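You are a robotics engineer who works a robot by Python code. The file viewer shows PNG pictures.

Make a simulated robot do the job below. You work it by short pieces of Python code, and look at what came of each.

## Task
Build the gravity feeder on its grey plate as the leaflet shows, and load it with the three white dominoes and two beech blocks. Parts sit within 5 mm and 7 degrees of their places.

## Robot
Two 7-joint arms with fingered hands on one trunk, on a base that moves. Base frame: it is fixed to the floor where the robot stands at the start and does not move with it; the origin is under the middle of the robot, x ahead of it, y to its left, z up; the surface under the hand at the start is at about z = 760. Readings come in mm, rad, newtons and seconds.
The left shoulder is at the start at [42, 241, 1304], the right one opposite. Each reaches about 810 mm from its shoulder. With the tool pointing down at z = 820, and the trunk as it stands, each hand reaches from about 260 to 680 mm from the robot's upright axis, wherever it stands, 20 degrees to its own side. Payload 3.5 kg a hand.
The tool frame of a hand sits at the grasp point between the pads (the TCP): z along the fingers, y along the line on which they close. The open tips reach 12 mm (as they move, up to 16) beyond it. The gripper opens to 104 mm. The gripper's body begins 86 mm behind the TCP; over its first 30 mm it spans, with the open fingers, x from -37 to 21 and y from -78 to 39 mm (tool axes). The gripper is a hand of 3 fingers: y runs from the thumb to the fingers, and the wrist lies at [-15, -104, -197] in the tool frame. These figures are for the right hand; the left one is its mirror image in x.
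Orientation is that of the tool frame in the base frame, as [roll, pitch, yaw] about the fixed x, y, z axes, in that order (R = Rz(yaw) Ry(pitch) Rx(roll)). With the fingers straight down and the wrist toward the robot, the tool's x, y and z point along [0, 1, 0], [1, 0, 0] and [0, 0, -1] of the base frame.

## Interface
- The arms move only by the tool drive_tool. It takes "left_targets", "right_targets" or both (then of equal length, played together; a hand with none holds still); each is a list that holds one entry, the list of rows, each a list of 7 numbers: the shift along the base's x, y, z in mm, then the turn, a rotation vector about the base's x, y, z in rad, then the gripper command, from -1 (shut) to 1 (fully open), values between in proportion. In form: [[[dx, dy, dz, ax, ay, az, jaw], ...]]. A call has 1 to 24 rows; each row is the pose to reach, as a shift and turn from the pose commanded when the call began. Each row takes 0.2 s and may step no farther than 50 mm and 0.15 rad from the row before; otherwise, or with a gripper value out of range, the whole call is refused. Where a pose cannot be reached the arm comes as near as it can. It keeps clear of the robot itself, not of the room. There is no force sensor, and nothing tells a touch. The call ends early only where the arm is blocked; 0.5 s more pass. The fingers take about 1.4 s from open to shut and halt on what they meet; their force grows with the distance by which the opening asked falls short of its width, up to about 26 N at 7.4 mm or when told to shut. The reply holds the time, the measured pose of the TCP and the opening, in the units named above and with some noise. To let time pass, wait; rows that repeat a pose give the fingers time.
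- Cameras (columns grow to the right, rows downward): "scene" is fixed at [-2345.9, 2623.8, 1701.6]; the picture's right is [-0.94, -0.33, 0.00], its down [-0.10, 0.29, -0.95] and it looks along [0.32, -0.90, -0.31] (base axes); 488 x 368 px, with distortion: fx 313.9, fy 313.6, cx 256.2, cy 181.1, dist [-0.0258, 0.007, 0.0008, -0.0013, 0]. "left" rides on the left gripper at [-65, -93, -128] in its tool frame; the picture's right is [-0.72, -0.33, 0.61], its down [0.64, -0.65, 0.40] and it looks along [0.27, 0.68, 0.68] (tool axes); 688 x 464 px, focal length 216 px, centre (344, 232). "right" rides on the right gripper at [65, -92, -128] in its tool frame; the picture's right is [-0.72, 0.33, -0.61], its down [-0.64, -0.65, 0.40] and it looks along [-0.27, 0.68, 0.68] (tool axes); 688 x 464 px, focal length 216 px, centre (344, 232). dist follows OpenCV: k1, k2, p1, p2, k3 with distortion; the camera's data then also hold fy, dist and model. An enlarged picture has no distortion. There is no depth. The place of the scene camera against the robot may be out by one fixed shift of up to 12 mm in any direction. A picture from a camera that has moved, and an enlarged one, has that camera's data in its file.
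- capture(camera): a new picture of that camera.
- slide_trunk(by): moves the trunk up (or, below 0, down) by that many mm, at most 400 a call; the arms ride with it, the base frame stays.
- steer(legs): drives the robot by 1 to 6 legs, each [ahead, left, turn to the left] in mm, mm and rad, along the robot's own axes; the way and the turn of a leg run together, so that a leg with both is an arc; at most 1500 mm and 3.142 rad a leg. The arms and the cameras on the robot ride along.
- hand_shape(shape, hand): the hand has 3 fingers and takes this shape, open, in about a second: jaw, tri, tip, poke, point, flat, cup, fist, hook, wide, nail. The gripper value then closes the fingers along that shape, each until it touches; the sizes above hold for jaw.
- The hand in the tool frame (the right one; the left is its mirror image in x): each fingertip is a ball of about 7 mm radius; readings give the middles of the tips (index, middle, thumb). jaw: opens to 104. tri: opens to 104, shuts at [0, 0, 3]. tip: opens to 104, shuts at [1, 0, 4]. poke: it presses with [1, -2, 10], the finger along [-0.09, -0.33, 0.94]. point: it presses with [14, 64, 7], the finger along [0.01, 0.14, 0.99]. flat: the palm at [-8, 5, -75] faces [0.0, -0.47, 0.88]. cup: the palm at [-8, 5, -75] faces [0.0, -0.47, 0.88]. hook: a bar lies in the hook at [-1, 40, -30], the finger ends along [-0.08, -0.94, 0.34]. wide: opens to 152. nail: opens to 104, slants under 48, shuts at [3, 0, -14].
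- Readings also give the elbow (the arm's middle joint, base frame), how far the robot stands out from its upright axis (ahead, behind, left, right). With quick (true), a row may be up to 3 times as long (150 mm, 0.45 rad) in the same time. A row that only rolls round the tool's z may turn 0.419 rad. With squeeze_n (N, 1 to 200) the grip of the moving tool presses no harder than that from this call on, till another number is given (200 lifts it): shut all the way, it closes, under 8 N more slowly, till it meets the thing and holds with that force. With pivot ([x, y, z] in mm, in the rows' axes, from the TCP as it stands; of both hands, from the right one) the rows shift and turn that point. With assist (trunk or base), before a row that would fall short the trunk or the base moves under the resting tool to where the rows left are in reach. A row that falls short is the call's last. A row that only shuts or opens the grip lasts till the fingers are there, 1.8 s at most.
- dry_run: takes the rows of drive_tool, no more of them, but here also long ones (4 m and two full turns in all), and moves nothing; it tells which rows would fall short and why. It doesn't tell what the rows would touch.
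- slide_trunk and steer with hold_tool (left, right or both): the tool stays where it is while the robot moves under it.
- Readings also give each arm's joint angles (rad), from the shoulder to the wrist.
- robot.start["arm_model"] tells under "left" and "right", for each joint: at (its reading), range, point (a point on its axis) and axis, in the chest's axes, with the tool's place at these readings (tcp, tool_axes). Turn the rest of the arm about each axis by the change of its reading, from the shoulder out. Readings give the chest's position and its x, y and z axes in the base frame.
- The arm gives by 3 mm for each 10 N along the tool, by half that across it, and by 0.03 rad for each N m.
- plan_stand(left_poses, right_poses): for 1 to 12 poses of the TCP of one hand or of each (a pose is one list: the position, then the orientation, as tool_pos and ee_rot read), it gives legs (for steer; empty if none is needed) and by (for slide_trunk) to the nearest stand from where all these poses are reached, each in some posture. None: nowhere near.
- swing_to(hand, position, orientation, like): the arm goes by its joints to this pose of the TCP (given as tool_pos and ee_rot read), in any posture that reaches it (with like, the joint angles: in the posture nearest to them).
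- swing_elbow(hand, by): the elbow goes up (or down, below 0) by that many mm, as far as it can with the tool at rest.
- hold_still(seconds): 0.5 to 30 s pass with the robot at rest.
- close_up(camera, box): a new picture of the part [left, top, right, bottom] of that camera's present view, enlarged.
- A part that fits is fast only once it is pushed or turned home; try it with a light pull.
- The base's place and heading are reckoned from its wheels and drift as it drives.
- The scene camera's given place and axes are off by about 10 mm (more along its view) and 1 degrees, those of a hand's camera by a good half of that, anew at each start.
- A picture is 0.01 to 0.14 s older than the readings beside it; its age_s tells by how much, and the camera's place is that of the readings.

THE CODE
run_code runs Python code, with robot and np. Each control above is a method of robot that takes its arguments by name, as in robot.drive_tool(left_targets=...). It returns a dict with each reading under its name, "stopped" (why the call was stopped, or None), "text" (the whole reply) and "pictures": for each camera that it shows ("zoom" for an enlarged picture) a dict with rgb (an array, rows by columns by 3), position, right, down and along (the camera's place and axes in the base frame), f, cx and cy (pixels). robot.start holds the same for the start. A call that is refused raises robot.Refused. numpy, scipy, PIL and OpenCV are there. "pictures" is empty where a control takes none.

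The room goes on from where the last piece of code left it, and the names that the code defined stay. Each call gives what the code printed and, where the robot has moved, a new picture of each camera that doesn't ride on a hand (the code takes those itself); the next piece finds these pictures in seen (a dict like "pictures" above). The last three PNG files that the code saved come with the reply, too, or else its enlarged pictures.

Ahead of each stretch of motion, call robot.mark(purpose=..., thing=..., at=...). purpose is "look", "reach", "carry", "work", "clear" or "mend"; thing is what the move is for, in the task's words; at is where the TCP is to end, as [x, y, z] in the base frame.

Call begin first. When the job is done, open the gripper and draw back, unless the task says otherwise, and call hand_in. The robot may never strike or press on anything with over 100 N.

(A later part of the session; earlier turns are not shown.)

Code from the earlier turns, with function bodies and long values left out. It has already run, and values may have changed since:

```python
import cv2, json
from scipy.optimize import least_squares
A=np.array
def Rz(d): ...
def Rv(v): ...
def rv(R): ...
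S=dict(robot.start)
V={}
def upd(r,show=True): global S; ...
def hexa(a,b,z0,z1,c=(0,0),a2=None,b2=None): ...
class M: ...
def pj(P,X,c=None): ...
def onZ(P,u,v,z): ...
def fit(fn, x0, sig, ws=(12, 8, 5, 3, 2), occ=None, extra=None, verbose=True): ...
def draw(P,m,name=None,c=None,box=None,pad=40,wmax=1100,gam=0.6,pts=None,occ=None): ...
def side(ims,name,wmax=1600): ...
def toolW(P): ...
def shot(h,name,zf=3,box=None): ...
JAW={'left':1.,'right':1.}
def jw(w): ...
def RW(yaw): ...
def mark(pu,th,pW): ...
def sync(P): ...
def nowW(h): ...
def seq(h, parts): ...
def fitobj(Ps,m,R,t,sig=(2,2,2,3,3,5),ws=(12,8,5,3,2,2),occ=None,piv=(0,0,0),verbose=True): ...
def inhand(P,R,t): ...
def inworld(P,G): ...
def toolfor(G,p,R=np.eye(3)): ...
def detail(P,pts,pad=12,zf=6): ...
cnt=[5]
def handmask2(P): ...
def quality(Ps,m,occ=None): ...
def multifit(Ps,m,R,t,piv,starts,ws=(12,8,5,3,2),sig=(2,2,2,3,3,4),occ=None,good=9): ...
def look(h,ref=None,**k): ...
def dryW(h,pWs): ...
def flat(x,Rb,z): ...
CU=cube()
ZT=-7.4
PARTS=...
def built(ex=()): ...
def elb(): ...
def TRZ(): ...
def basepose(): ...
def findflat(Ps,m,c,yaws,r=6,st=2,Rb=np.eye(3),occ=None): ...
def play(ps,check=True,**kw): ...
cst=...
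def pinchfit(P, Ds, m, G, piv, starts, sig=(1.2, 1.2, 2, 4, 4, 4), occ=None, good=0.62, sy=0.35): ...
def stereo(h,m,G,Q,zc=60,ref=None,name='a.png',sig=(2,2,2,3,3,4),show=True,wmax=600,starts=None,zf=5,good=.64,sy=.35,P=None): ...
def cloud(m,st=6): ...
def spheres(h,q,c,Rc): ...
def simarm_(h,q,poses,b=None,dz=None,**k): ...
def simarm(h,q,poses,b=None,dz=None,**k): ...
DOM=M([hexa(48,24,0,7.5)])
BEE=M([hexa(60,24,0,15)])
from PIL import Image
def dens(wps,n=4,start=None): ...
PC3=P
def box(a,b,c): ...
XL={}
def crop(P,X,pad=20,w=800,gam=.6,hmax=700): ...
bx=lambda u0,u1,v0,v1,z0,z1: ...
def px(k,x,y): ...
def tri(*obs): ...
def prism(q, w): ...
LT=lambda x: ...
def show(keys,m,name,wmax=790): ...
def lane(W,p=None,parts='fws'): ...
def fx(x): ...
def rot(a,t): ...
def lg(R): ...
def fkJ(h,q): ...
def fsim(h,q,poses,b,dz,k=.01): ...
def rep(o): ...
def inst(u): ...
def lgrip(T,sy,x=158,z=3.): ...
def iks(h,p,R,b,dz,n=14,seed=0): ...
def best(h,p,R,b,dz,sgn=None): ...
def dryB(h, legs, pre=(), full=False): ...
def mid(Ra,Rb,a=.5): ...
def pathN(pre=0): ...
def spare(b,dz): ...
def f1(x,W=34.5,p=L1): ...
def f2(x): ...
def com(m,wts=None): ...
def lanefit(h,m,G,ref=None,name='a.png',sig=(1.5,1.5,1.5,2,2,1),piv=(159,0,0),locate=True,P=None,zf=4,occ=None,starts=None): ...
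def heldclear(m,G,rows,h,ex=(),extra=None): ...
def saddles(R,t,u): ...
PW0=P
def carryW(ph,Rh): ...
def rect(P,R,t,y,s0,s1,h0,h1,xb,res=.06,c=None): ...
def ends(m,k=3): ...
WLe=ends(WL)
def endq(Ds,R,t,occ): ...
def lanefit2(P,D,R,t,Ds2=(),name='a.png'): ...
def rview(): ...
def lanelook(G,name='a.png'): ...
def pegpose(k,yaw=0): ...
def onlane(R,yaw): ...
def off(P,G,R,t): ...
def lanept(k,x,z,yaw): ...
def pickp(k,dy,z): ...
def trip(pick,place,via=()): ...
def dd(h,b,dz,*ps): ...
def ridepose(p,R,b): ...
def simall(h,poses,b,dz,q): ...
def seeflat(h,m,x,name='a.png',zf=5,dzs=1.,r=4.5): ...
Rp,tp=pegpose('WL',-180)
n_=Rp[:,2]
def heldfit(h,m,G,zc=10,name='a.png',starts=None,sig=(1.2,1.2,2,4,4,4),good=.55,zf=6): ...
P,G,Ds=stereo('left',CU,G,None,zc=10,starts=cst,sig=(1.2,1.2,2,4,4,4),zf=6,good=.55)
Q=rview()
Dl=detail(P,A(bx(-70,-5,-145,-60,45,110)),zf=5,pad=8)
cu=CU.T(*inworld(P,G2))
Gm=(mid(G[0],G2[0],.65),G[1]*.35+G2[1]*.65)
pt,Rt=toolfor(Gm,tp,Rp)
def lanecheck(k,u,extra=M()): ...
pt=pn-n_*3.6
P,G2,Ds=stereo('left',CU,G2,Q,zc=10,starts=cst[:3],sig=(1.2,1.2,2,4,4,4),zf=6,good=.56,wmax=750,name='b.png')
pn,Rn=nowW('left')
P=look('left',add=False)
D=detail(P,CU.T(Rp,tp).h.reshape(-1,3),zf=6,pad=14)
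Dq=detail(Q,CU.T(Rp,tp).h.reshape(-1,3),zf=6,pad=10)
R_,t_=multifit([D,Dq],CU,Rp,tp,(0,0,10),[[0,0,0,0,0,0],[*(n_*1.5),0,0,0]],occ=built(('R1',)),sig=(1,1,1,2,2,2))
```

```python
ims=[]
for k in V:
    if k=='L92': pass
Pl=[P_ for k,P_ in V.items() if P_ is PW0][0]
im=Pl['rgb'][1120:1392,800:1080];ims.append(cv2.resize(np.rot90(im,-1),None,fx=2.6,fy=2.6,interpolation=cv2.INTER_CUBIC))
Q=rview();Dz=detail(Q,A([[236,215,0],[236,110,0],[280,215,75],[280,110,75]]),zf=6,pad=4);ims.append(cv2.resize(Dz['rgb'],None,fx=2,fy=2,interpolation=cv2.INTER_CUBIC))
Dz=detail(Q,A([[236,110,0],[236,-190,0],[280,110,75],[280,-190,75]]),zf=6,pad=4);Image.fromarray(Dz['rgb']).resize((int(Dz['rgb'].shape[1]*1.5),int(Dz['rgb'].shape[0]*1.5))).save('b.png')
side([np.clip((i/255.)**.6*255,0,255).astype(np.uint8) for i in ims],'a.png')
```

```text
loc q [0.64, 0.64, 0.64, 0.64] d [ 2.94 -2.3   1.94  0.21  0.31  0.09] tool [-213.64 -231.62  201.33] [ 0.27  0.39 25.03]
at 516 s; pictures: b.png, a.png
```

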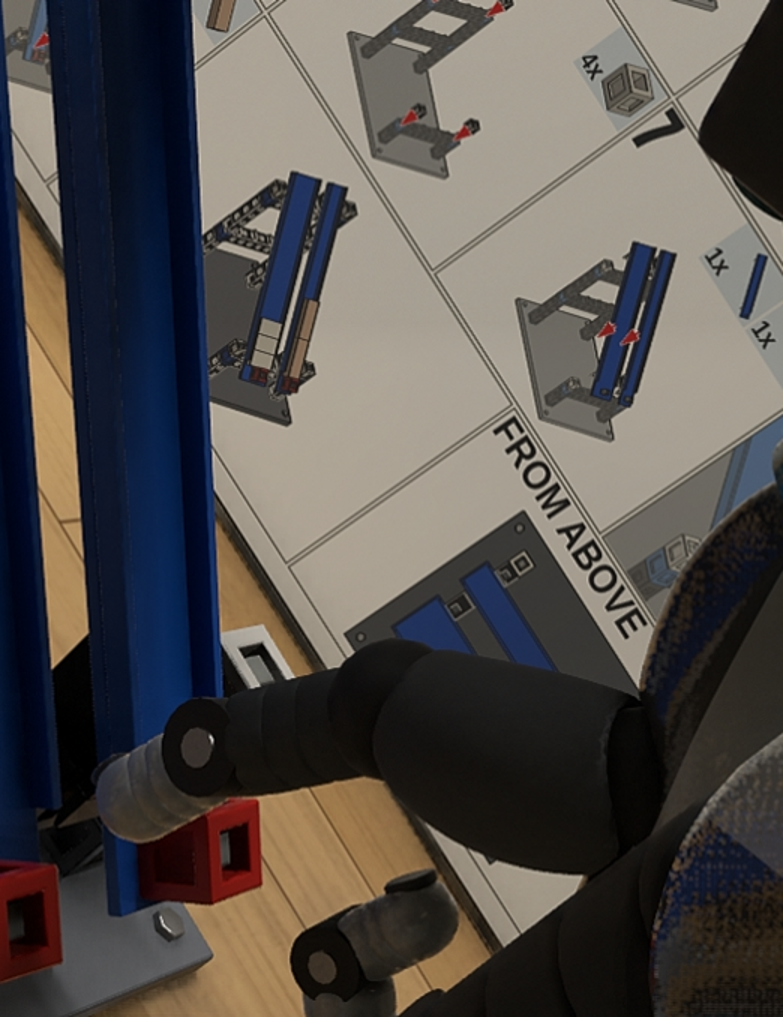

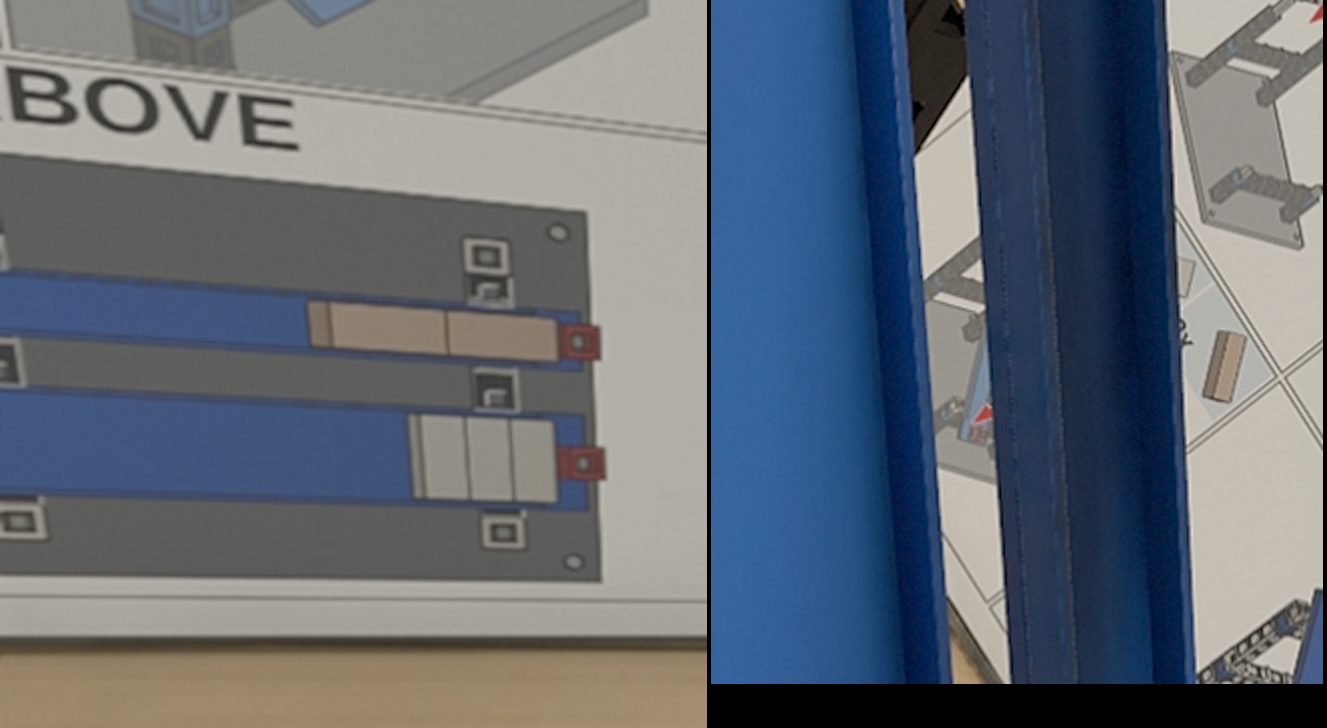

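```python
HB=M([hexa(56,135,-129,10)]);GI=(np.eye(3),np.zeros(3))
tg,Rg=pickp('E1',0,12);pn,Rn=nowW('left')
wps=[(A([70,-135,165]),mid(RW(-90),Rn,.7),jw(44)),(A([175,-10,170]),RW(-86),jw(50)),(A([190,170,155]),RW(-62),jw(60)),(A([235,315,120]),RW(-25),jw(72)),(tg+[-3,0,45],Rg,jw(76))]
rows=seq('left',[(wps,[32,42,44,42,28])]);heldclear(HB,GI,rows,'left');simall('left',[(w[0],w[1]) for w in wps]+[(tg,Rg)],basepose(),TRZ(),S['left_joint angles'])
print(dryW('left',[(w[0],w[1]) for w in wps]+[(tg,Rg)]))
```

```text
held vs build [28, 37, 47, 54, 45, 36, 53, 64, 52, 48, 57, 73, 95, 117, 141, 166, 191, 215, 221, 226, 233, 242, 248] leaflet 26 wall 285 bench 47
     err 0/0 mg 0.43(j3) elbow [104. 437. 437.] q [ 0.8  1.4 -1.7  1.4  0.3 -0.6  2.1] {'build': (49, 'cam'), 'leaflet': (62, 'cam'), 'wall': (324, 'palm'), 'back': (90, 'knuckle')}
every row is in reach
at 516 s; pictures: scene
```

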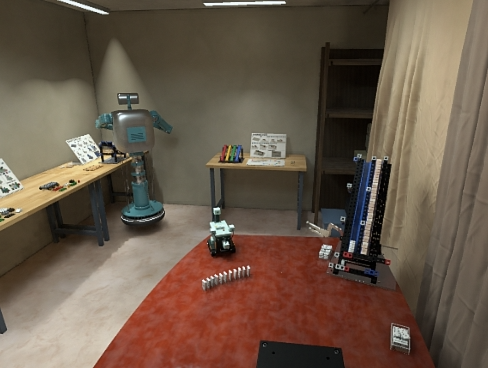

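```python
wps[2]=(A([185,180,155]),RW(-64),jw(58));wps[3]=(A([228,335,120]),RW(-25),jw(72))
mark('reach','beech block',tg)
play({'left':seq('left',[(wps,[32,42,44,42,28])])});print(S['left_joint angles'],S['left_fingertips'])
cnt[0]+=1;P=shot('left','L'+str(cnt[0]));sync(P)
f=lambda x:box(*x[3:6]).T(*flat(x,np.eye(3),ZT+x[6]))
x0=np.r_[XL['E1'],60,24,14.5,0];D=detail(P,f(x0).h.reshape(-1,3),zf=6,pad=16);handmask2(D)
x0[:3]=findflat([D],BEE,x0[:3],x0[2]+A([-2,0,2]),r=4.5,st=.75)
x,sd=fit(lambda x:[(D,f(x),None)],x0,[3,3,3,.2,.2,2,1],ws=(6,4,3,2));print(x,sd);draw(D,f(x),'a.png',wmax=800);xe=x
```

```text
left W [317.77 329.57  49.19] err [-1.4  -0.53 -2.2 ] [ 0.08 -0.22 -0.07] w 78.1
[1.524, 1.497, -2.416, 1.585, 0.335, -0.606, 2.093] [[-0.2, 44.7, 3.7], [9.0, -4.4, -46.8], [-0.7, -44.5, 2.4]]
OFF [0.91 0.37 2.44] [ 0.04  0.15 -0.08]
flat [322.72 329.69   4.34] q 0.57
fit [(227, 174, 0.21)]
[321.9  329.78   4.33  59.99  24.05  14.55  -0.  ] [0.3  0.3  0.11 0.2  0.12 0.25 0.84]
at 521 s; pictures: scene, a.png
```

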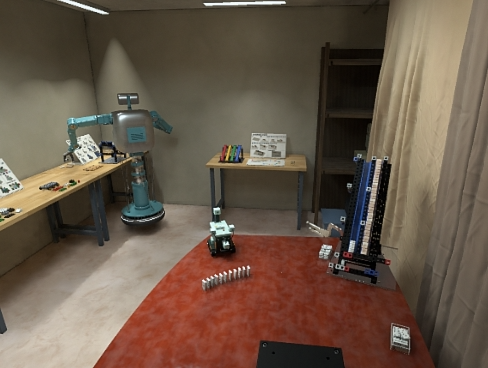

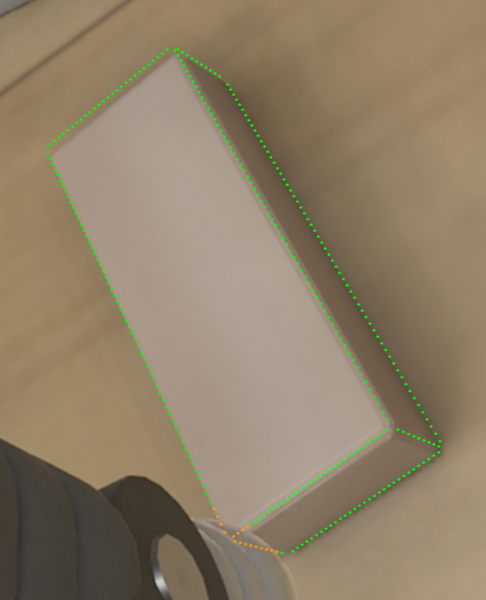

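```python
XL['E1']=xe[:3].copy();tg,Rg=pickp('E1',0,11.8)
play({'left':seq('left',[([(tg+[0,0,14],Rg,jw(74)),(tg+[0,0,4],Rg,jw(73)),(tg,Rg,jw(70))],[16,10,4]),('jaw',-1)])},squeeze_n=6);print(S['left_fingertips'])
assert S['left_gripper_width']>48
G=(Rg.T@Rz(XL['E1'][2]),A([0,0,11.8]))
def loadpose(k,x):
    m_,R,t=PARTS[k];return R@Rz(180),t+R@A([x,0,0])       # part x points down the slope
Rb,tb=loadpose('NL',78);n_=Rb[:,2];pt,Rt=toolfor(G,tb,Rb)
mark('carry','beech block',pt)
play({'left':seq('left',[([(tg+[0,0,20],Rg,-1)],9)])})
G=heldfit('left',BEE,G,zc=8.5)
```

```text
left W [321.23 330.27   6.19] err [-1.68 -0.05 -0.65] [ 0.24 -0.28  0.05] w 55.5
[[0.0, 32.9, 4.3], [8.5, -4.3, -53.4], [0.0, -37.1, 3.0]]
left W [321.55 329.48  26.49] err [-1.18 -0.75 -0.35] [ 0.24 -0.28  0.05] w 54.8
OFF [1.24 0.94 0.49] [-0.13  0.28 -0.15]
quality [0.49, 0.56]
turn in hand [ 0.6   1.08 -0.14] tips [[34.9, 0.0, 9.6], [-1.8, 9.1, 72.1], [-35.1, -0.1, 9.6]]
at 525 s; pictures: scene, a.png
```

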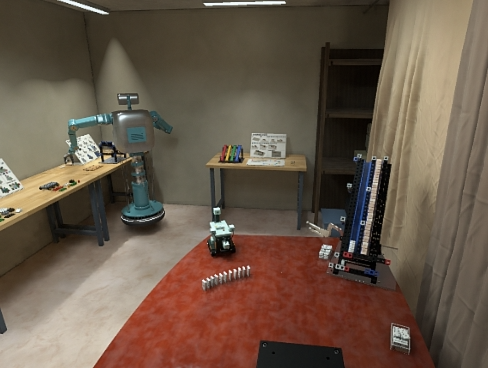

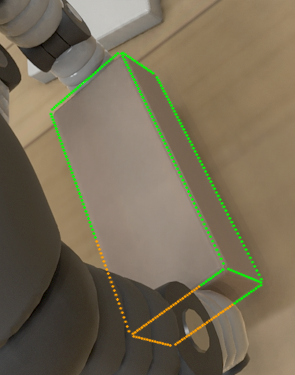

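```python
pt,Rt=toolfor(G,tb,Rb)
wps=[(tg+[-10,3,55],Rg,-1),(A([228,335,120]),RW(-25),-1),(A([185,180,155]),RW(-64),-1),(A([165,-10,180]),mid(RW(-86),Rt,.25),-1),(pt+n_*62+[22,0,0],Rt,-1),(pt+n_*38,Rt,-1),(pt+n_*16,Rt,-1)]
rows=seq('left',[(wps,[22,38,42,42,32,20,9])]);heldclear(BEE,G,rows,'left');heldclear(HB,GI,rows,'left')
simall('left',[(w[0],w[1]) for w in wps]+[(pt,Rt)],basepose(),TRZ(),S['left_joint angles'])
assert dryW('left',[(w[0],w[1]) for w in wps]+[(pt,Rt)]).startswith('every')
```

```text
held vs build [286, 283, 274, 265, 258, 252, 239, 214, 188, 162, 136, 113, 92, 74, 65, 67, 86, 83, 64, 49, 44, 51, 40, 30, 22, 13, 9] leaflet 71 wall 427 bench 30
held vs build [247, 245, 239, 235, 233, 234, 223, 198, 172, 145, 120, 97, 76, 58, 46, 42, 50, 57, 45, 33, 39, 45, 35, 21, 12, 4, 1] leaflet 38 wall 323 bench 34
     err 0/0 mg 0.37(j5) elbow [ 65. 172. 327.] q [ 0.9  0.4 -1.   1.4  0.9 -1.6  0.1] {'build': (39, 'knuckle'), 'leaflet': (78, 'knuckle'), 'wall': (356, 'palm'), 'back': (96, 'knuckle')}
at 525 s; pictures: scene
```

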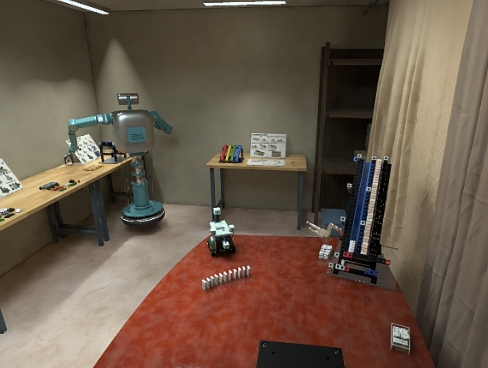

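```python
mark('carry','beech block',pt)
play({'left':seq('left',[(wps,[22,38,42,42,32,20,9])])});print(S['left_joint angles']);elb()
Q=rview()
P,G,Ds=stereo('left',BEE,G,Q,zc=9.6,starts=cst,sig=(1.2,1.2,2,4,4,4),zf=6,good=.56,wmax=750);off(P,G,Rb,tb)
```

```text
left W [ 37.23 -91.3  121.89] err [0.06 1.4  0.65] [-0.37 -0.18 -0.13] w 55.6
[1.096, 0.433, -1.243, 1.393, 1.072, -1.487, 0.192]
elbows L [ 85. 162. 363.] R [-571. -259.  324.]
loc q [0.65, 0.65, 0.65, 0.65] d [ 1.82 -2.08  1.81  0.2   0.2  -0.03] tool [-214.67 -231.65  201.34] [ 0.24  0.29 24.91]
loc q [0.76, 0.76, 0.76, 0.76] d [ 0.6  -0.88  0.42 -0.05  0.08  0.14] tool [ 37.73 -92.92 120.36] [ 25.37  27.09 -87.21]
quality [0.6]
PART at [ 37.84 -83.17 110.17] tilt [33.81 -0.27] yaw -89.5
tips in part frame [[34.9, -0.5, 11.2], [-3.4, 9.8, 72.5], [-35.1, 0.3, 9.2]]
OFF [-0.93  0.05  0.88] [ 0.3   0.03 -0.12]
offset in target frame [-0.3  2.5 14.9] turn [0.4 1.3 0.6]
at 531 s; pictures: scene, a.png
```

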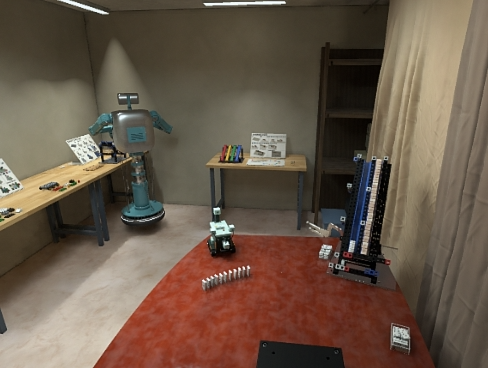

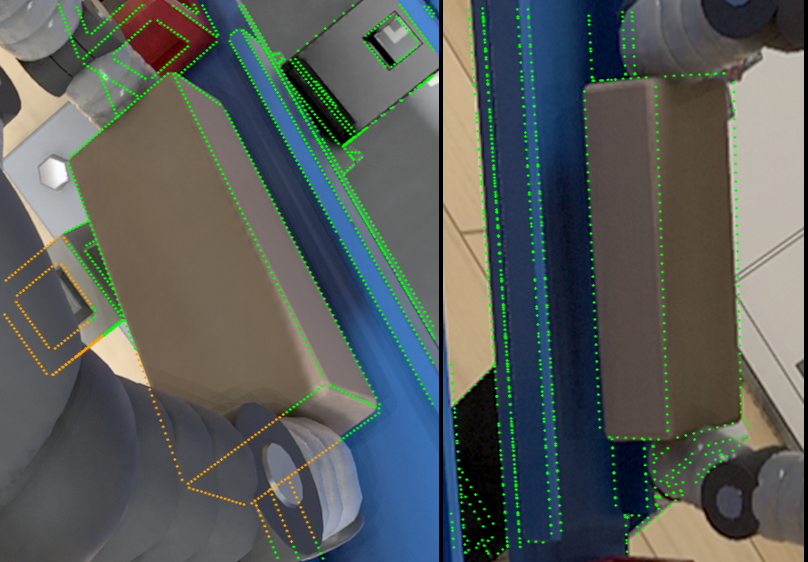

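```python
pt,Rt=toolfor(G,tb,Rb);mark('carry','beech block',pt)
play({'left':seq('left',[([(pt+n_*11.5,Rt,-1)],2.2),([(pt+n_*3,Rt,-1)],3.5)])})
P,G,Ds=stereo('left',BEE,G,Q,zc=10,starts=cst,sig=(1.2,1.2,2,4,4,4),zf=6,good=.52,wmax=750);off(P,G,Rb,tb)
```

```text
left W [ 33.63 -86.62 111.49] err [-0.6  -0.93 -0.07] [ 0.2  -0.14  0.09] w 55.6
loc q [0.74, 0.74, 0.74, 0.74] d [ 1.68 -0.19 -0.18  0.04  0.12  0.14] tool [ 35.26 -86.63 110.85] [ 24.18  26.89 -87.57]
quality [0.51, 0.52, 0.51, 0.38, 0.5, 0.53]
PART at [ 34.85 -76.86  99.77] tilt [31.5   1.03] yaw -90.6
tips in part frame [[35.0, 0.0, 10.8], [-1.3, 9.2, 73.4], [-35.0, 0.3, 11.1]]
OFF [-0.99  0.56  0.7 ] [-0.05  0.02 -0.36]
offset in target frame [ 0.5 -0.5  2.7] turn [-0.9 -1.6 -0.3]
at 533 s; pictures: scene, a.png
```

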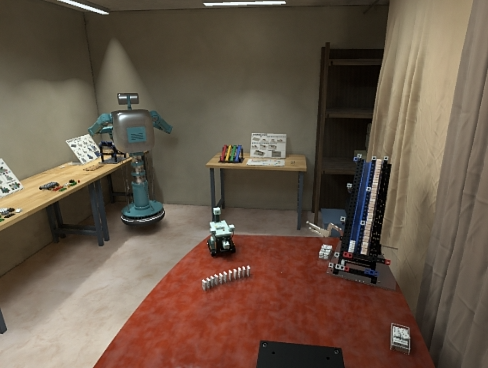

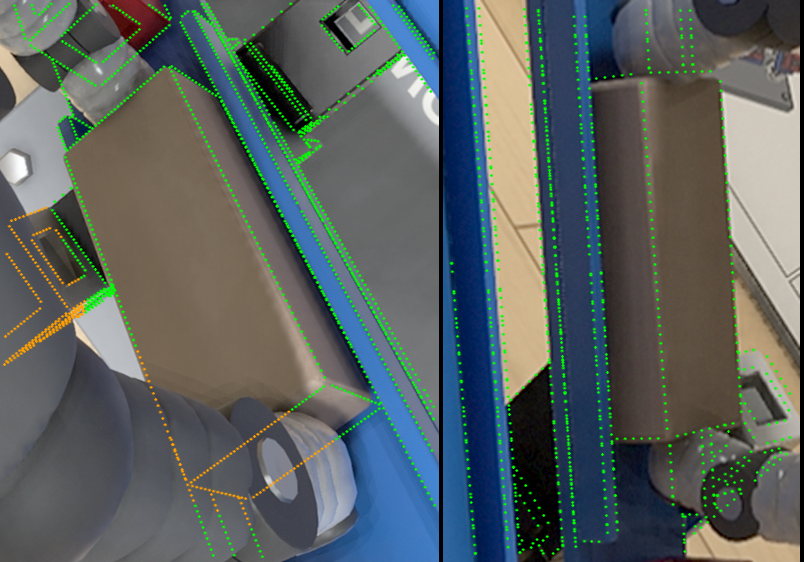

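```python
pn,Rn=nowW('left');pt=pn-n_*2.4;mark('carry','beech block',pt)
play({'left':seq('left',[([(pt,Rn,-1)],2.5)])})
mark('clear','beech block',pt+n_*45)
play({'left':seq('left',[('jaw',jw(66)),([(pt+n_*14,Rn,jw(66)),(pt+n_*45,Rn,jw(66))],[5,14])])})
def loadfit(key,m,k,x,P=None,yaw=180,name='a.png',Qq=None,dxs=(0,2,5,10,20)):
    m_,R,t=PARTS[k];P=P or look('left',add=False);pts=np.vstack([m.T(R@Rz(yaw),t+R@A([x+d,0,0])).h.reshape(-1,3) for d in(0,max(dxs))])
    Ds=[detail(P,pts,zf=5,pad=14)];handmask2(Ds[0])
    if Qq is not None: Ds.append(detail(Qq,pts,zf=6,pad=10))
    T=lambda a:(R@Rz(yaw+a[2]),t+R@A([a[0],a[1],a[3]]));res=[];occ=built((key,))
    for d in dxs:
      for y in(0,-1.3,1.3):
        a,sd=fit(lambda a:[(D,m.T(*T(a)),None) for D in Ds],[x+d,y,0,0],[2,1.5,3,.5],ws=(10,6,4,3,2),occ=occ,verbose=False);res.append((quality(Ds,m.T(*T(a)),occ),a))
      if max(e[0] for e in res)>.55: break
    q,a=max(res,key=lambda e:e[0]);print(key,'in lane: x,y,yaw,z',a.round(1),'q %.2f'%q);PARTS[key]=(m,*T(a))
    side([draw(D,built(),None,wmax=750,box=[0,0,9999,9999]) for D in Ds],name);return P
BEE=box(60,24,14.6);Q=rview();P=loadfit('E1',BEE,'NL',53.5,Qq=Q)
```

```text
left W [ 34.92 -85.08 109.79] err [ 0.63 -0.46  0.2 ] [ 0.2  -0.14  0.09] w 55.1
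left W [  34.64 -110.53  145.29] err [ 0.16 -0.26 -1.2 ] [ 0.2  -0.14  0.09] w 70.6
loc q [0.65, 0.65, 0.65, 0.65] d [ 0.88 -1.63  1.91  0.14  0.1  -0.08] tool [-215.3  -231.34  201.69] [ 0.16  0.21 24.86]
loc q [0.76, 0.76, 0.76, 0.76] d [ 0.74  0.01  0.18 -0.07  0.07  0.12] tool [  34.91 -110.77  144.88] [ 24.27  26.82 -87.66]
OFF [-0.48  0.43  1.61] [-0.07  0.09 -0.25]
E1 in lane: x,y,yaw,z [53.  -1.4  0.1  0.3] q 0.51
at 536 s; pictures: scene, a.png
```

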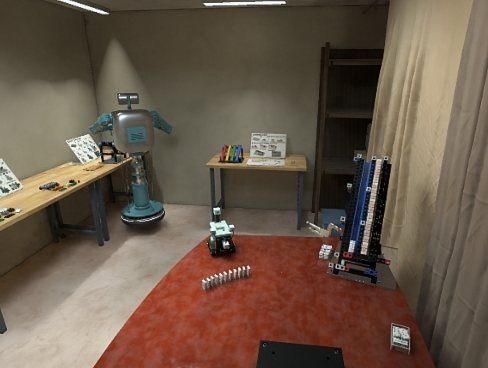

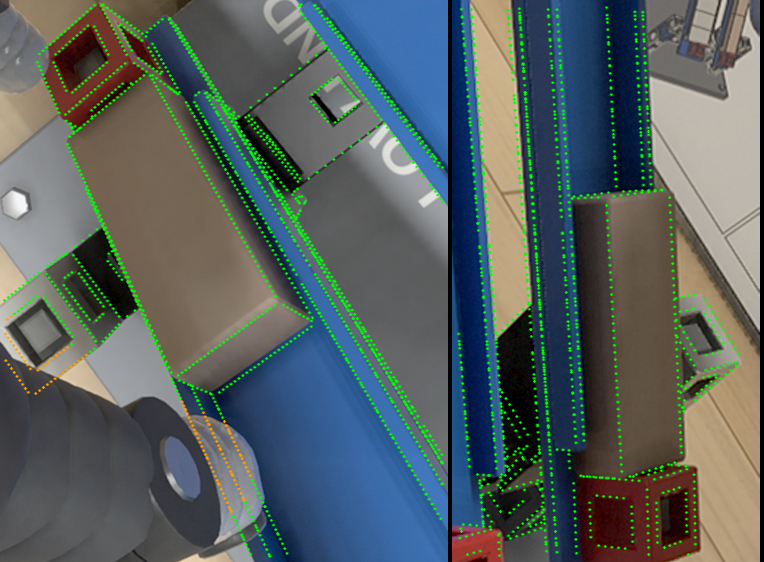

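```python
print([onZ(PC3,x*1.5,y*1.5,ZT).round(1) for x,y in((700,397),(900,243),(1150,50))])
# outline of the left hand in the tool's y-z plane, from the right camera
pt_,Rt_=toolW(P);Dq=detail(Q,A([[0,y,z] for y in(-70,90) for z in(-140,20)])@Rt_.T+pt_,zf=3,pad=6)
Yg,Zg=np.meshgrid(np.arange(-80,100,.25),np.arange(-150,25,.25));X=np.stack([Yg*0,Yg,Zg],-1)@Rt_.T+pt_;q=pj(Dq,X).astype(np.float32)
im=np.clip((cv2.remap(Dq['rgb'],q[...,0],q[...,1],cv2.INTER_LINEAR)/255.)**.6*255,0,255).astype(np.uint8)
for y in(40,50,60,70): cv2.line(im,((y+80)*4,0),((y+80)*4,700),(0,255,0),1)
print((Rt_.T@(Q['t']-pt_)).round(0))
# wall: corner line and bench edge
side([im,cv2.resize(np.clip((V['R66']['rgb']/255.)**.6*255,0,255).astype(np.uint8),None,fx=.42,fy=.42)],'a.png')
Image.fromarray(np.clip((PW0['rgb'][400:1200,300:1200]/255.)**.5*255,0,255).astype(np.uint8)).save('b.png')
```

```text
[array([476.7, 431.7,  -7.4]), array([475.6, 288.5,  -7.4]), array([474.9, 167.4,  -7.4])]
[-359.  -10. -199.]
at 536 s; pictures: a.png, b.png
```

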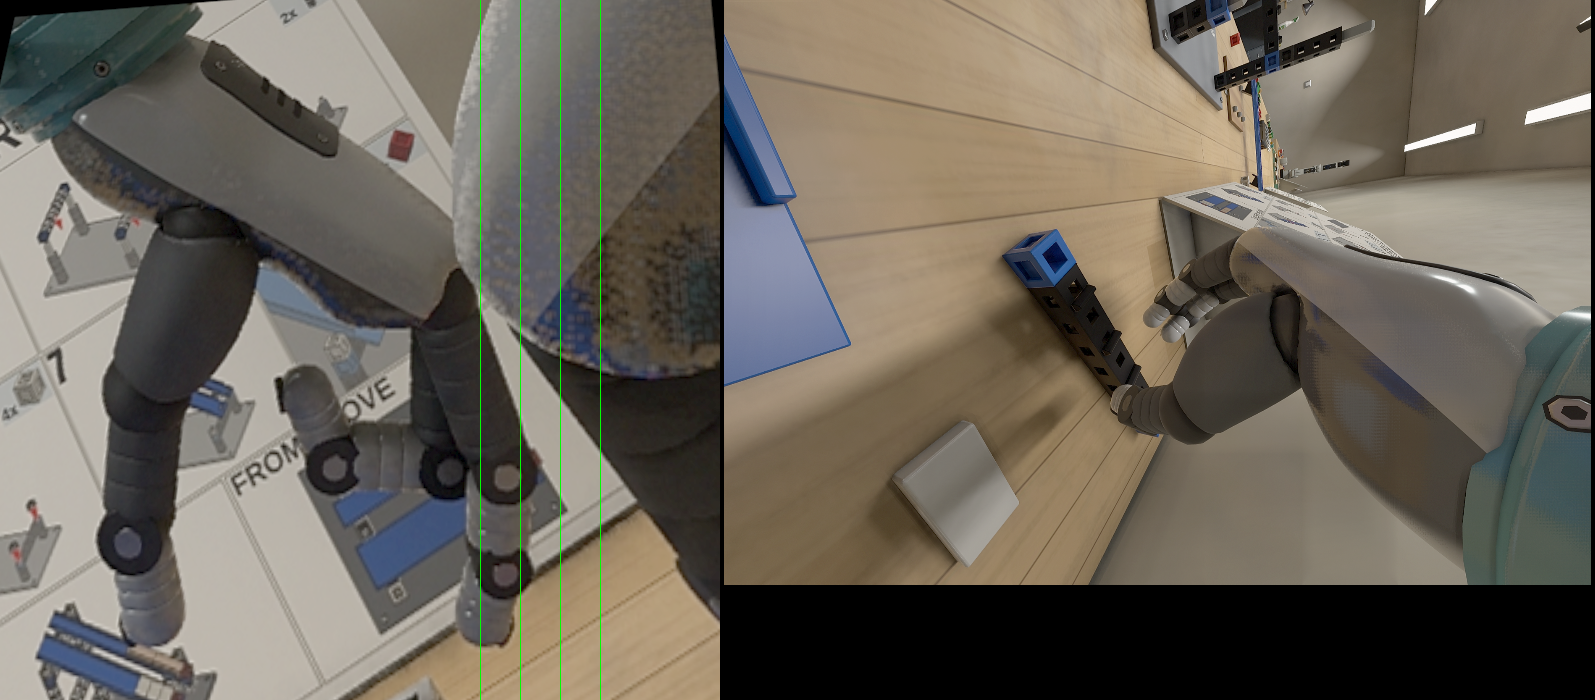

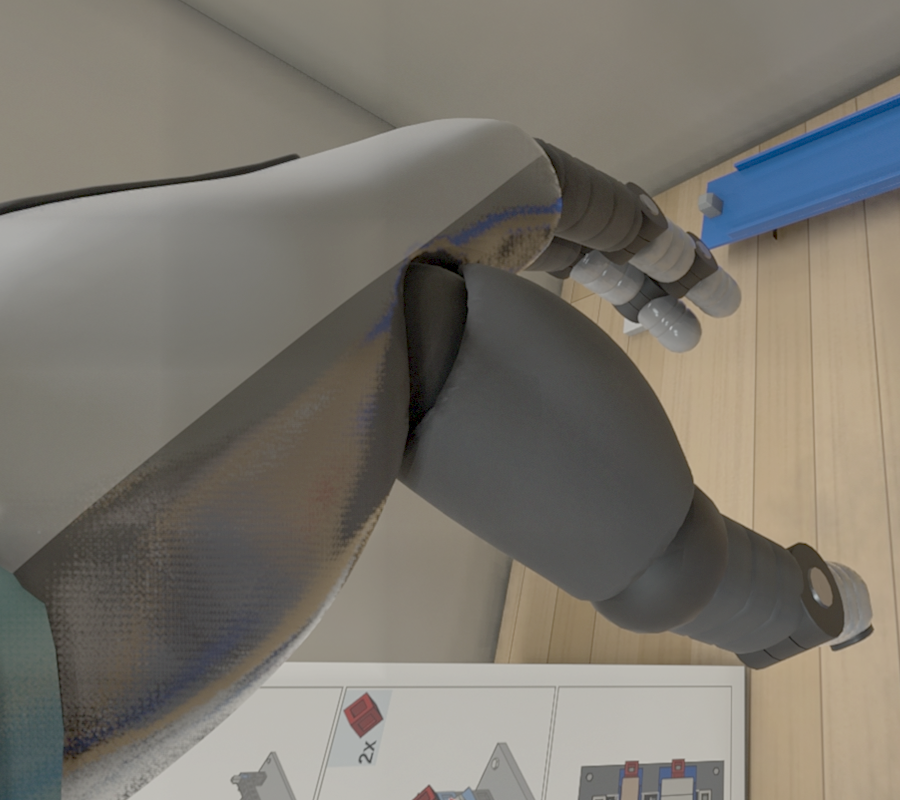

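```python
tg,Rg=pickp('D1',-90,4);pn,Rn=nowW('left')
wps=[(A([150,-40,180]),mid(RW(-86),Rn,.3),jw(80)),(A([185,180,155]),RW(-64),jw(95)),(A([250,335,110]),RW(-28),1.)]
w2=[(tg+[-4,0,40],Rg,jw(34))]
rows=seq('left',[(wps,[34,44,42])]);heldclear(HB,GI,rows,'left');simall('left',[(w[0],w[1]) for w in wps+w2]+[(tg,Rg)],basepose(),TRZ(),S['left_joint angles'])
assert dryW('left',[(w[0],w[1]) for w in wps+w2]+[(tg+[0,0,-10],Rg)]).startswith('every')
mark('reach','white domino',tg)
play({'left':rows})
r=upd(robot.hand_shape(shape='nail',hand='left'));JAW['left']=1.;print(S['left_fingertips'])
play({'left':seq('left',[([(tg+[-50,0,62],mid(RW(-28),Rg,.7),jw(50)),w2[0]],[22,14])])});print(S['left_fingertips'],S['left_joint angles'])
P,x=seeflat('left',DOM,XL['D1'],zf=6)
Image.fromarray(P['rgb']).resize((1376,928)).save('b.png')
```

```text
held vs build [32, 26, 27, 47, 62, 35, 33, 45, 63, 86, 113, 142, 172, 202, 231, 245] leaflet 24 wall 340 bench 107
     err 0/0 mg 0.42(j3) elbow [117. 386. 405.] q [ 0.9  1.2 -2.   0.8  1.   0.   1.3] {'build': (47, 'thumb'), 'leaflet': (55, 'cam'), 'wall': (377, 'palm'), 'back': (12, 'knuckle')}
left W [250.78 335.89 112.79] err [1.03 0.61 1.18] [ 0.35 -0.13 -0.17] w 95.8
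[[0.7, 57.2, 2.8], [9.4, -2.9, -46.9], [0.6, -58.8, 1.8]]
left W [394.85 339.02  38.19] err [ 0.27 -1.51 -0.02] [ 0.01 -0.18  0.01] w 34.5
[[-2.2, 22.6, -14.4], [8.5, -4.7, -47.8], [-1.1, -26.4, -14.9]] [1.169, 1.333, -2.142, 1.054, 0.616, -0.075, 1.632]
OFF [-0.31  2.01  1.12] [ 0.05  0.11 -0.01]
flat [399.36 339.88  77.91] q 0.72
fit [(171, 138, 0.25)]
with free height [399.47 339.89  77.76  -0.22] [0.25 0.08 0.17 0.42]
at 545 s; pictures: scene, a.png, b.png
```

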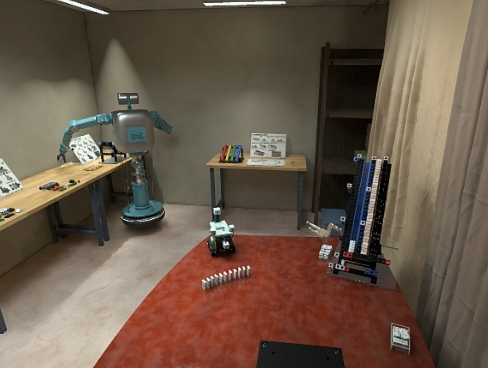

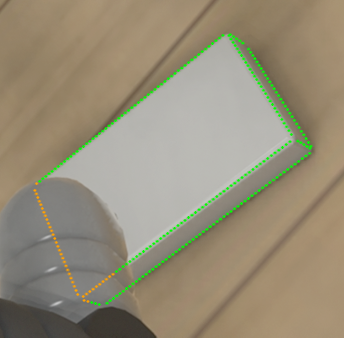

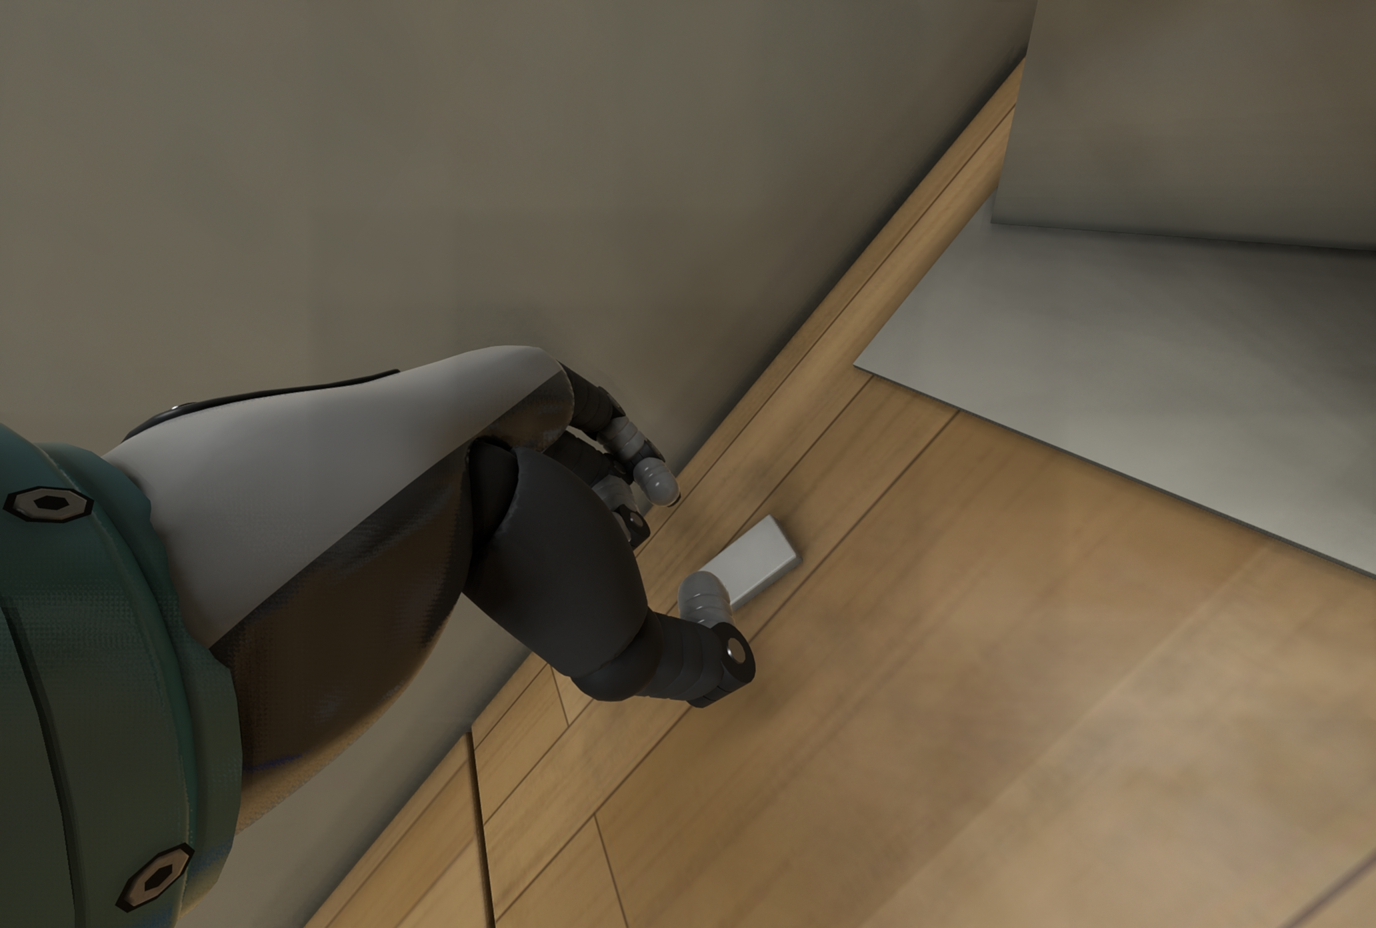

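```python
XL['D1']=x
def nailpick(k,dy,to,hz=5.5):
    x=XL[k];Rg=RW(x[2]+dy);T=A(S['left_fingertips']);m_=(T[0]+T[2])/2;tg=A([x[0],x[1],ZT+hz])-Rg@m_
    mark('reach','white domino',tg)
    play({'left':seq('left',[([(tg+[0,0,16],Rg,jw(34)),(tg+[0,0,5],Rg,jw(34)),(tg,Rg,jw(34))],[14,7,3])])});print(S['left_fingertips'])
    play({'left':seq('left',[('jaw',-1)])},squeeze_n=5);print(S['left_fingertips'])
    assert S['left_gripper_width']>14
    Rd=Rz(x[2]+dy+90);G=(Rg.T@Rd,Rg.T@(A([x[0],x[1],ZT])-tg))
    mark('carry','white domino',to)
    play({'left':seq('left',[([(tg+[0,0,24],Rg,-1)],8)])});print(S['left_fingertips'])
    return tg,Rg,G
def dompose(x):
    m_,R,t=PARTS['WL'];return R@Rz(-90),t+R@A([x,0,0])
Rb,tb=dompose(70);n_=Rb[:,2]
tg,Rg,G=nailpick('D1',-90,tb-n_*9)
print(np.degrees(rv(toolfor(G,tb,Rb)[1]@onlane(PARTS['WL'][1],-90).T)))
G=heldfit('left',DOM,G,zc=5.5,sig=(1.5,1.5,2,6,6,4),starts=[[0]*6,[0,0,1.5,0,0,0],[0,0,-1.5,0,0,0],[0,0,3,0,0,0],[0,0,0,5,0,0],[0,0,0,-5,0,0],[0,0,0,0,5,0],[0,0,0,0,-5,0]],good=.6)
```

```text
left W [402.53 342.72 -15.61] err [ 0.87 -0.19 -0.18] [-0.11 -0.26 -0.38] w 34.4
[[-1.8, 24.3, -13.8], [8.6, -4.1, -46.9], [-1.3, -25.4, -14.9]]
left W [402.6  343.01 -15.71] err [ 0.87  0.11 -0.28] [ 0.35 -0.31 -0.27] w 24.1
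[[-2.0, 17.6, -14.3], [8.6, -4.1, -46.9], [-2.0, -20.4, -13.8]]
left W [401.57 341.31   7.89] err [ 0.27 -1.79 -0.68] [ 0.47 -0.19 -0.27] w 20.3
[[-3.9, 16.9, -13.8], [9.4, -2.8, -56.2], [-2.1, -18.6, -15.8]]
[-0.  0. -0.]
OFF [-0.02  1.36  0.86] [-0.31  0.19  0.19]
quality [0.51, 0.49, 0.51, 0.5, 0.52, 0.5, 0.5, 0.51]
turn in hand [-0.19 -2.87  1.36] tips [[-2.6, -17.7, 6.2], [13.3, 1.5, 47.9], [0.1, 17.7, 8.2]]
at 549 s; pictures: scene, a.png
```

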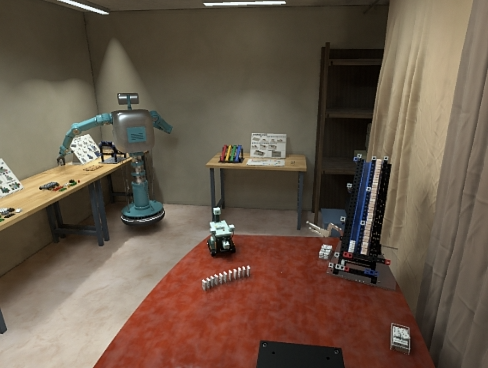

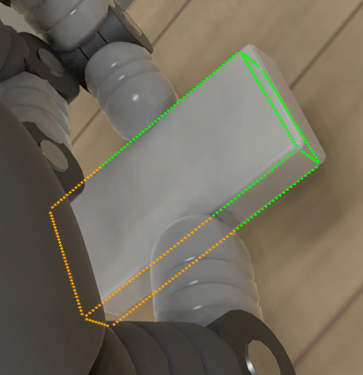

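```python
def domfit(P,Ds,G,occ=None,name='a.png',wmax=700):
    R,t=inworld(P,G);ex,ey,ez=R.T
    st=[np.r_[ex*dx+ez*dz,ey*a] for a in(0,-4,4,-8,8) for dx in(0,-1.5,1.5) for dz in(0,1.2)]
    R,t=pinchfit(P,Ds,DOM,G,(0,0,6),st,sig=(2,2,2,7,7,5),occ=occ,good=.68,sy=.6);G2=inhand(P,R,t)
    print('turn in hand',np.degrees(rv(G[0].T@G2[0])),'tips',((A(S['left_fingertips'])-G2[1])@G2[0]).round(1).tolist())
    side([draw(D,DOM.T(R,t)+(occ or M()),None,wmax=wmax,box=[0,0,9999,9999]) for D in Ds],name);return G2
P=V['L'+str(cnt[0])];D=detail(P,DOM.T(*inworld(P,G)).h.reshape(-1,3),zf=6);handmask2(D)
Gn=(Rg.T@Rz(XL['D1'][2]),Rg.T@(A([*XL['D1'][:2],ZT])-tg));G=domfit(P,[D],Gn)
```

```text
quality [0.52, 0.5, 0.5, 0.46, 0.51, 0.5, 0.52, 0.52, 0.56, 0.5, 0.52, 0.51, 0.5, 0.51, 0.54, 0.54, 0.51, 0.5, 0.51, 0.52, 0.54, 0.5, 0.51, 0.41, 0.5, 0.49, 0.54, 0.3, 0.51, 0.25]
turn in hand [-0.37 -3.53  1.86] tips [[-1.1, -17.7, 6.1], [15.4, 1.2, 47.7], [2.0, 17.7, 8.2]]
at 549 s; pictures: a.png
```

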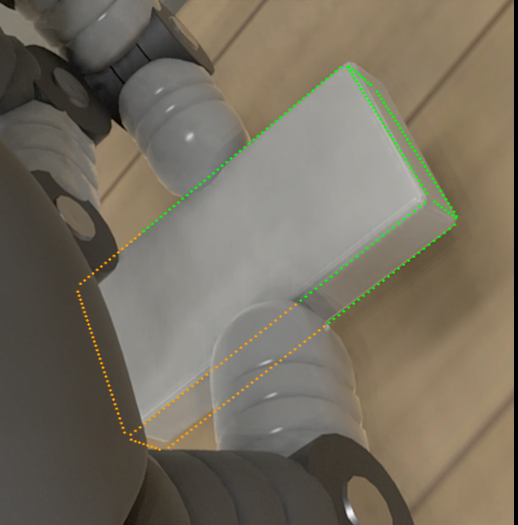

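```python
l_,t0_,s_=draw.last;uv=A([(349,63),(424,200),(378,77),(457,217),(140,421),(160,449)])/s_+[l_,t0_]
R,t=inworld(P,G);cs_=DOM.h[0];q=pj(D,cs_@R.T+t);idx=[int(np.argmin(np.linalg.norm(q-p,axis=1)+1000*(abs(cs_[:,2]-z)>1))) for p,z in zip(uv,(7.5,7.5,0,0,7.5,0))];print(cs_[idx])
def Tn(x): Rn=Rv(np.radians(x[3:]))@R;return Rn,t+x[:3]
r=least_squares(lambda x:np.r_[(pj(D,cs_[idx]@Tn(x)[0].T+Tn(x)[1])-uv).ravel(),x[:3]/3],np.zeros(6));print(r.x,np.abs(r.fun).max())
R,t=Tn(r.x);G2=inhand(P,R,t);print('turn in hand',np.degrees(rv(Gn[0].T@G2[0])),'tips',((A(S['left_fingertips'])-G2[1])@G2[0]).round(1).tolist())
R,t=fitobj([D],DOM,R,t,sig=(1,1,1,3,3,3),ws=(5,3,2),piv=(0,0,6));G2=inhand(P,R,t);print(quality([D],DOM.T(R,t)),'turn in hand',np.degrees(rv(Gn[0].T@G2[0])),'tips',((A(S['left_fingertips'])-G2[1])@G2[0]).round(1).tolist())
draw(D,DOM.T(R,t),'a.png',wmax=700,box=[0,0,9999,9999])
```

```text
[[-24.  -12.    7.5]
 [-24.   12.    7.5]
 [-24.  -12.    0. ]
 [-24.   12.    0. ]
 [ 24.   12.    7.5]
 [ 24.   12.    0. ]]
[ 1.45 -0.4  -1.51 -1.97  0.72 -1.8 ] 10.02523170735131
turn in hand [-0.12 -1.45  0.06] tips [[-0.6, -16.2, 7.6], [13.8, 3.4, 49.7], [1.3, 19.3, 9.7]]
fit [(145, 122, 0.36)]
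obj d [-0.38 -0.4   0.42  0.04  1.83 -0.31] sd [0.46 0.08 0.56 0.4  0.4  0.29]
0.71488603138981 turn in hand [ 1.67 -1.1  -0.29] tips [[-0.1, -16.5, 7.7], [13.9, 4.5, 49.3], [1.6, 19.1, 8.6]]
at 549 s; pictures: a.png
```

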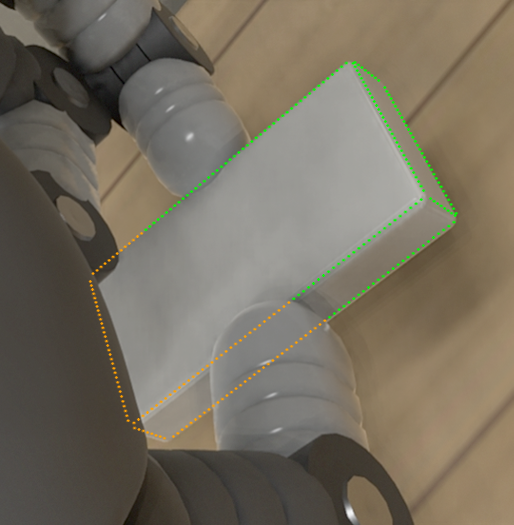

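```python
G=G2;pt,Rt=toolfor(G,tb,Rb)
def domfit(P,Ds,G,occ=None,name='a.png',wmax=700,good=.66):
    R,t=inworld(P,G);ex,ey,ez=R.T
    st=[np.r_[ex*dx+ez*dz,ey*a] for a in(0,-4,4,-8,8) for dx in(0,-1.5,1.5) for dz in(0,-1.2)]
    R,t=multifit(Ds,DOM,R,t,(0,0,6),st,ws=(10,6,4,3,2),sig=(1.2,1.2,1.2,4,5,4),occ=occ,good=good);G2=inhand(P,R,t)
    print('turn in hand',np.degrees(rv(G[0].T@G2[0])),'shift',(G[0].T@(G2[1]-G[1])).round(1),'tips',((A(S['left_fingertips'])-G2[1])@G2[0]).round(1).tolist())
    side([draw(D,DOM.T(R,t)+(occ or M()),None,wmax=wmax,box=[0,0,9999,9999]) for D in Ds],name);return G2
play({'left':seq('left',[([(tg+[-25,0,58],Rg,-1),(A([245,335,85]),RW(-28),-1)],[18,36])])})
cnt[0]+=1;P=shot('left','L'+str(cnt[0]),zf=1);D=detail(P,DOM.T(*inworld(P,G)).h.reshape(-1,3),zf=6);handmask2(D);G=domfit(P,[D],G)
```

```text
left W [246.05 332.09  83.89] err [ 1.73 -3.94 -1.97] [ 0.34 -0.05 -0.04] w 8.7
quality [0.03, 0.03, 0.03, 0.03, 0.03, 0.02, 0.03, 0.02, 0.02, 0.03, 0.03, 0.02, 0.03, 0.03, 0.02, 0.03, 0.02, 0.03, 0.03, 0.03, 0.02, 0.02, 0.03, 0.02, 0.03, 0.03, 0.02, 0.03, 0.01, 0.03]
fit [(138, 10, 0.67)]
obj d [ 0.01 -0.    0.01 -0.07  0.03  0.02] sd [0.89 1.11 0.97 3.11 3.55 2.68]
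turn in hand [-0.63 -0.05  0.02] shift [ 0.  -0.3 -1. ] tips [[1.6, -9.5, 7.1], [13.1, 5.2, 41.6], [0.4, 13.5, 9.9]]
at 551 s; pictures: scene, a.png
```

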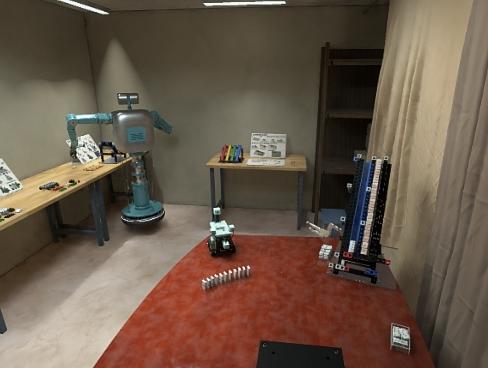

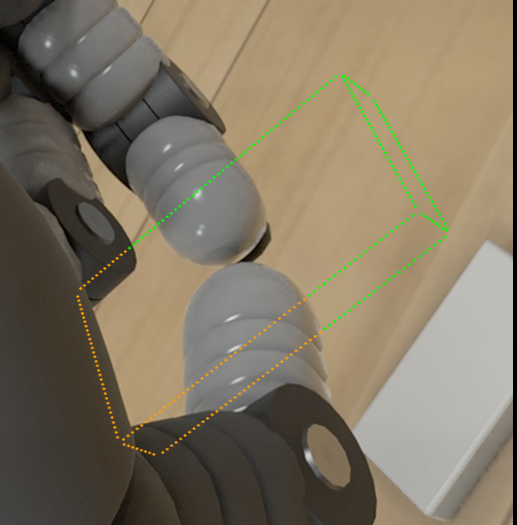

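```python
cnt[0]+=1;P=shot('left','L'+str(cnt[0]));sync(P);Image.fromarray(P['rgb']).resize((1376,928)).save('a.png');print(S['left_fingertips'])
```

```text
OFF [-1.6   3.04  1.34] [-0.32  0.16 -0.01]
[[-2.2, 10.2, -12.6], [8.7, -3.9, -47.6], [-3.3, -12.8, -15.8]]
at 551 s; pictures: a.png
```

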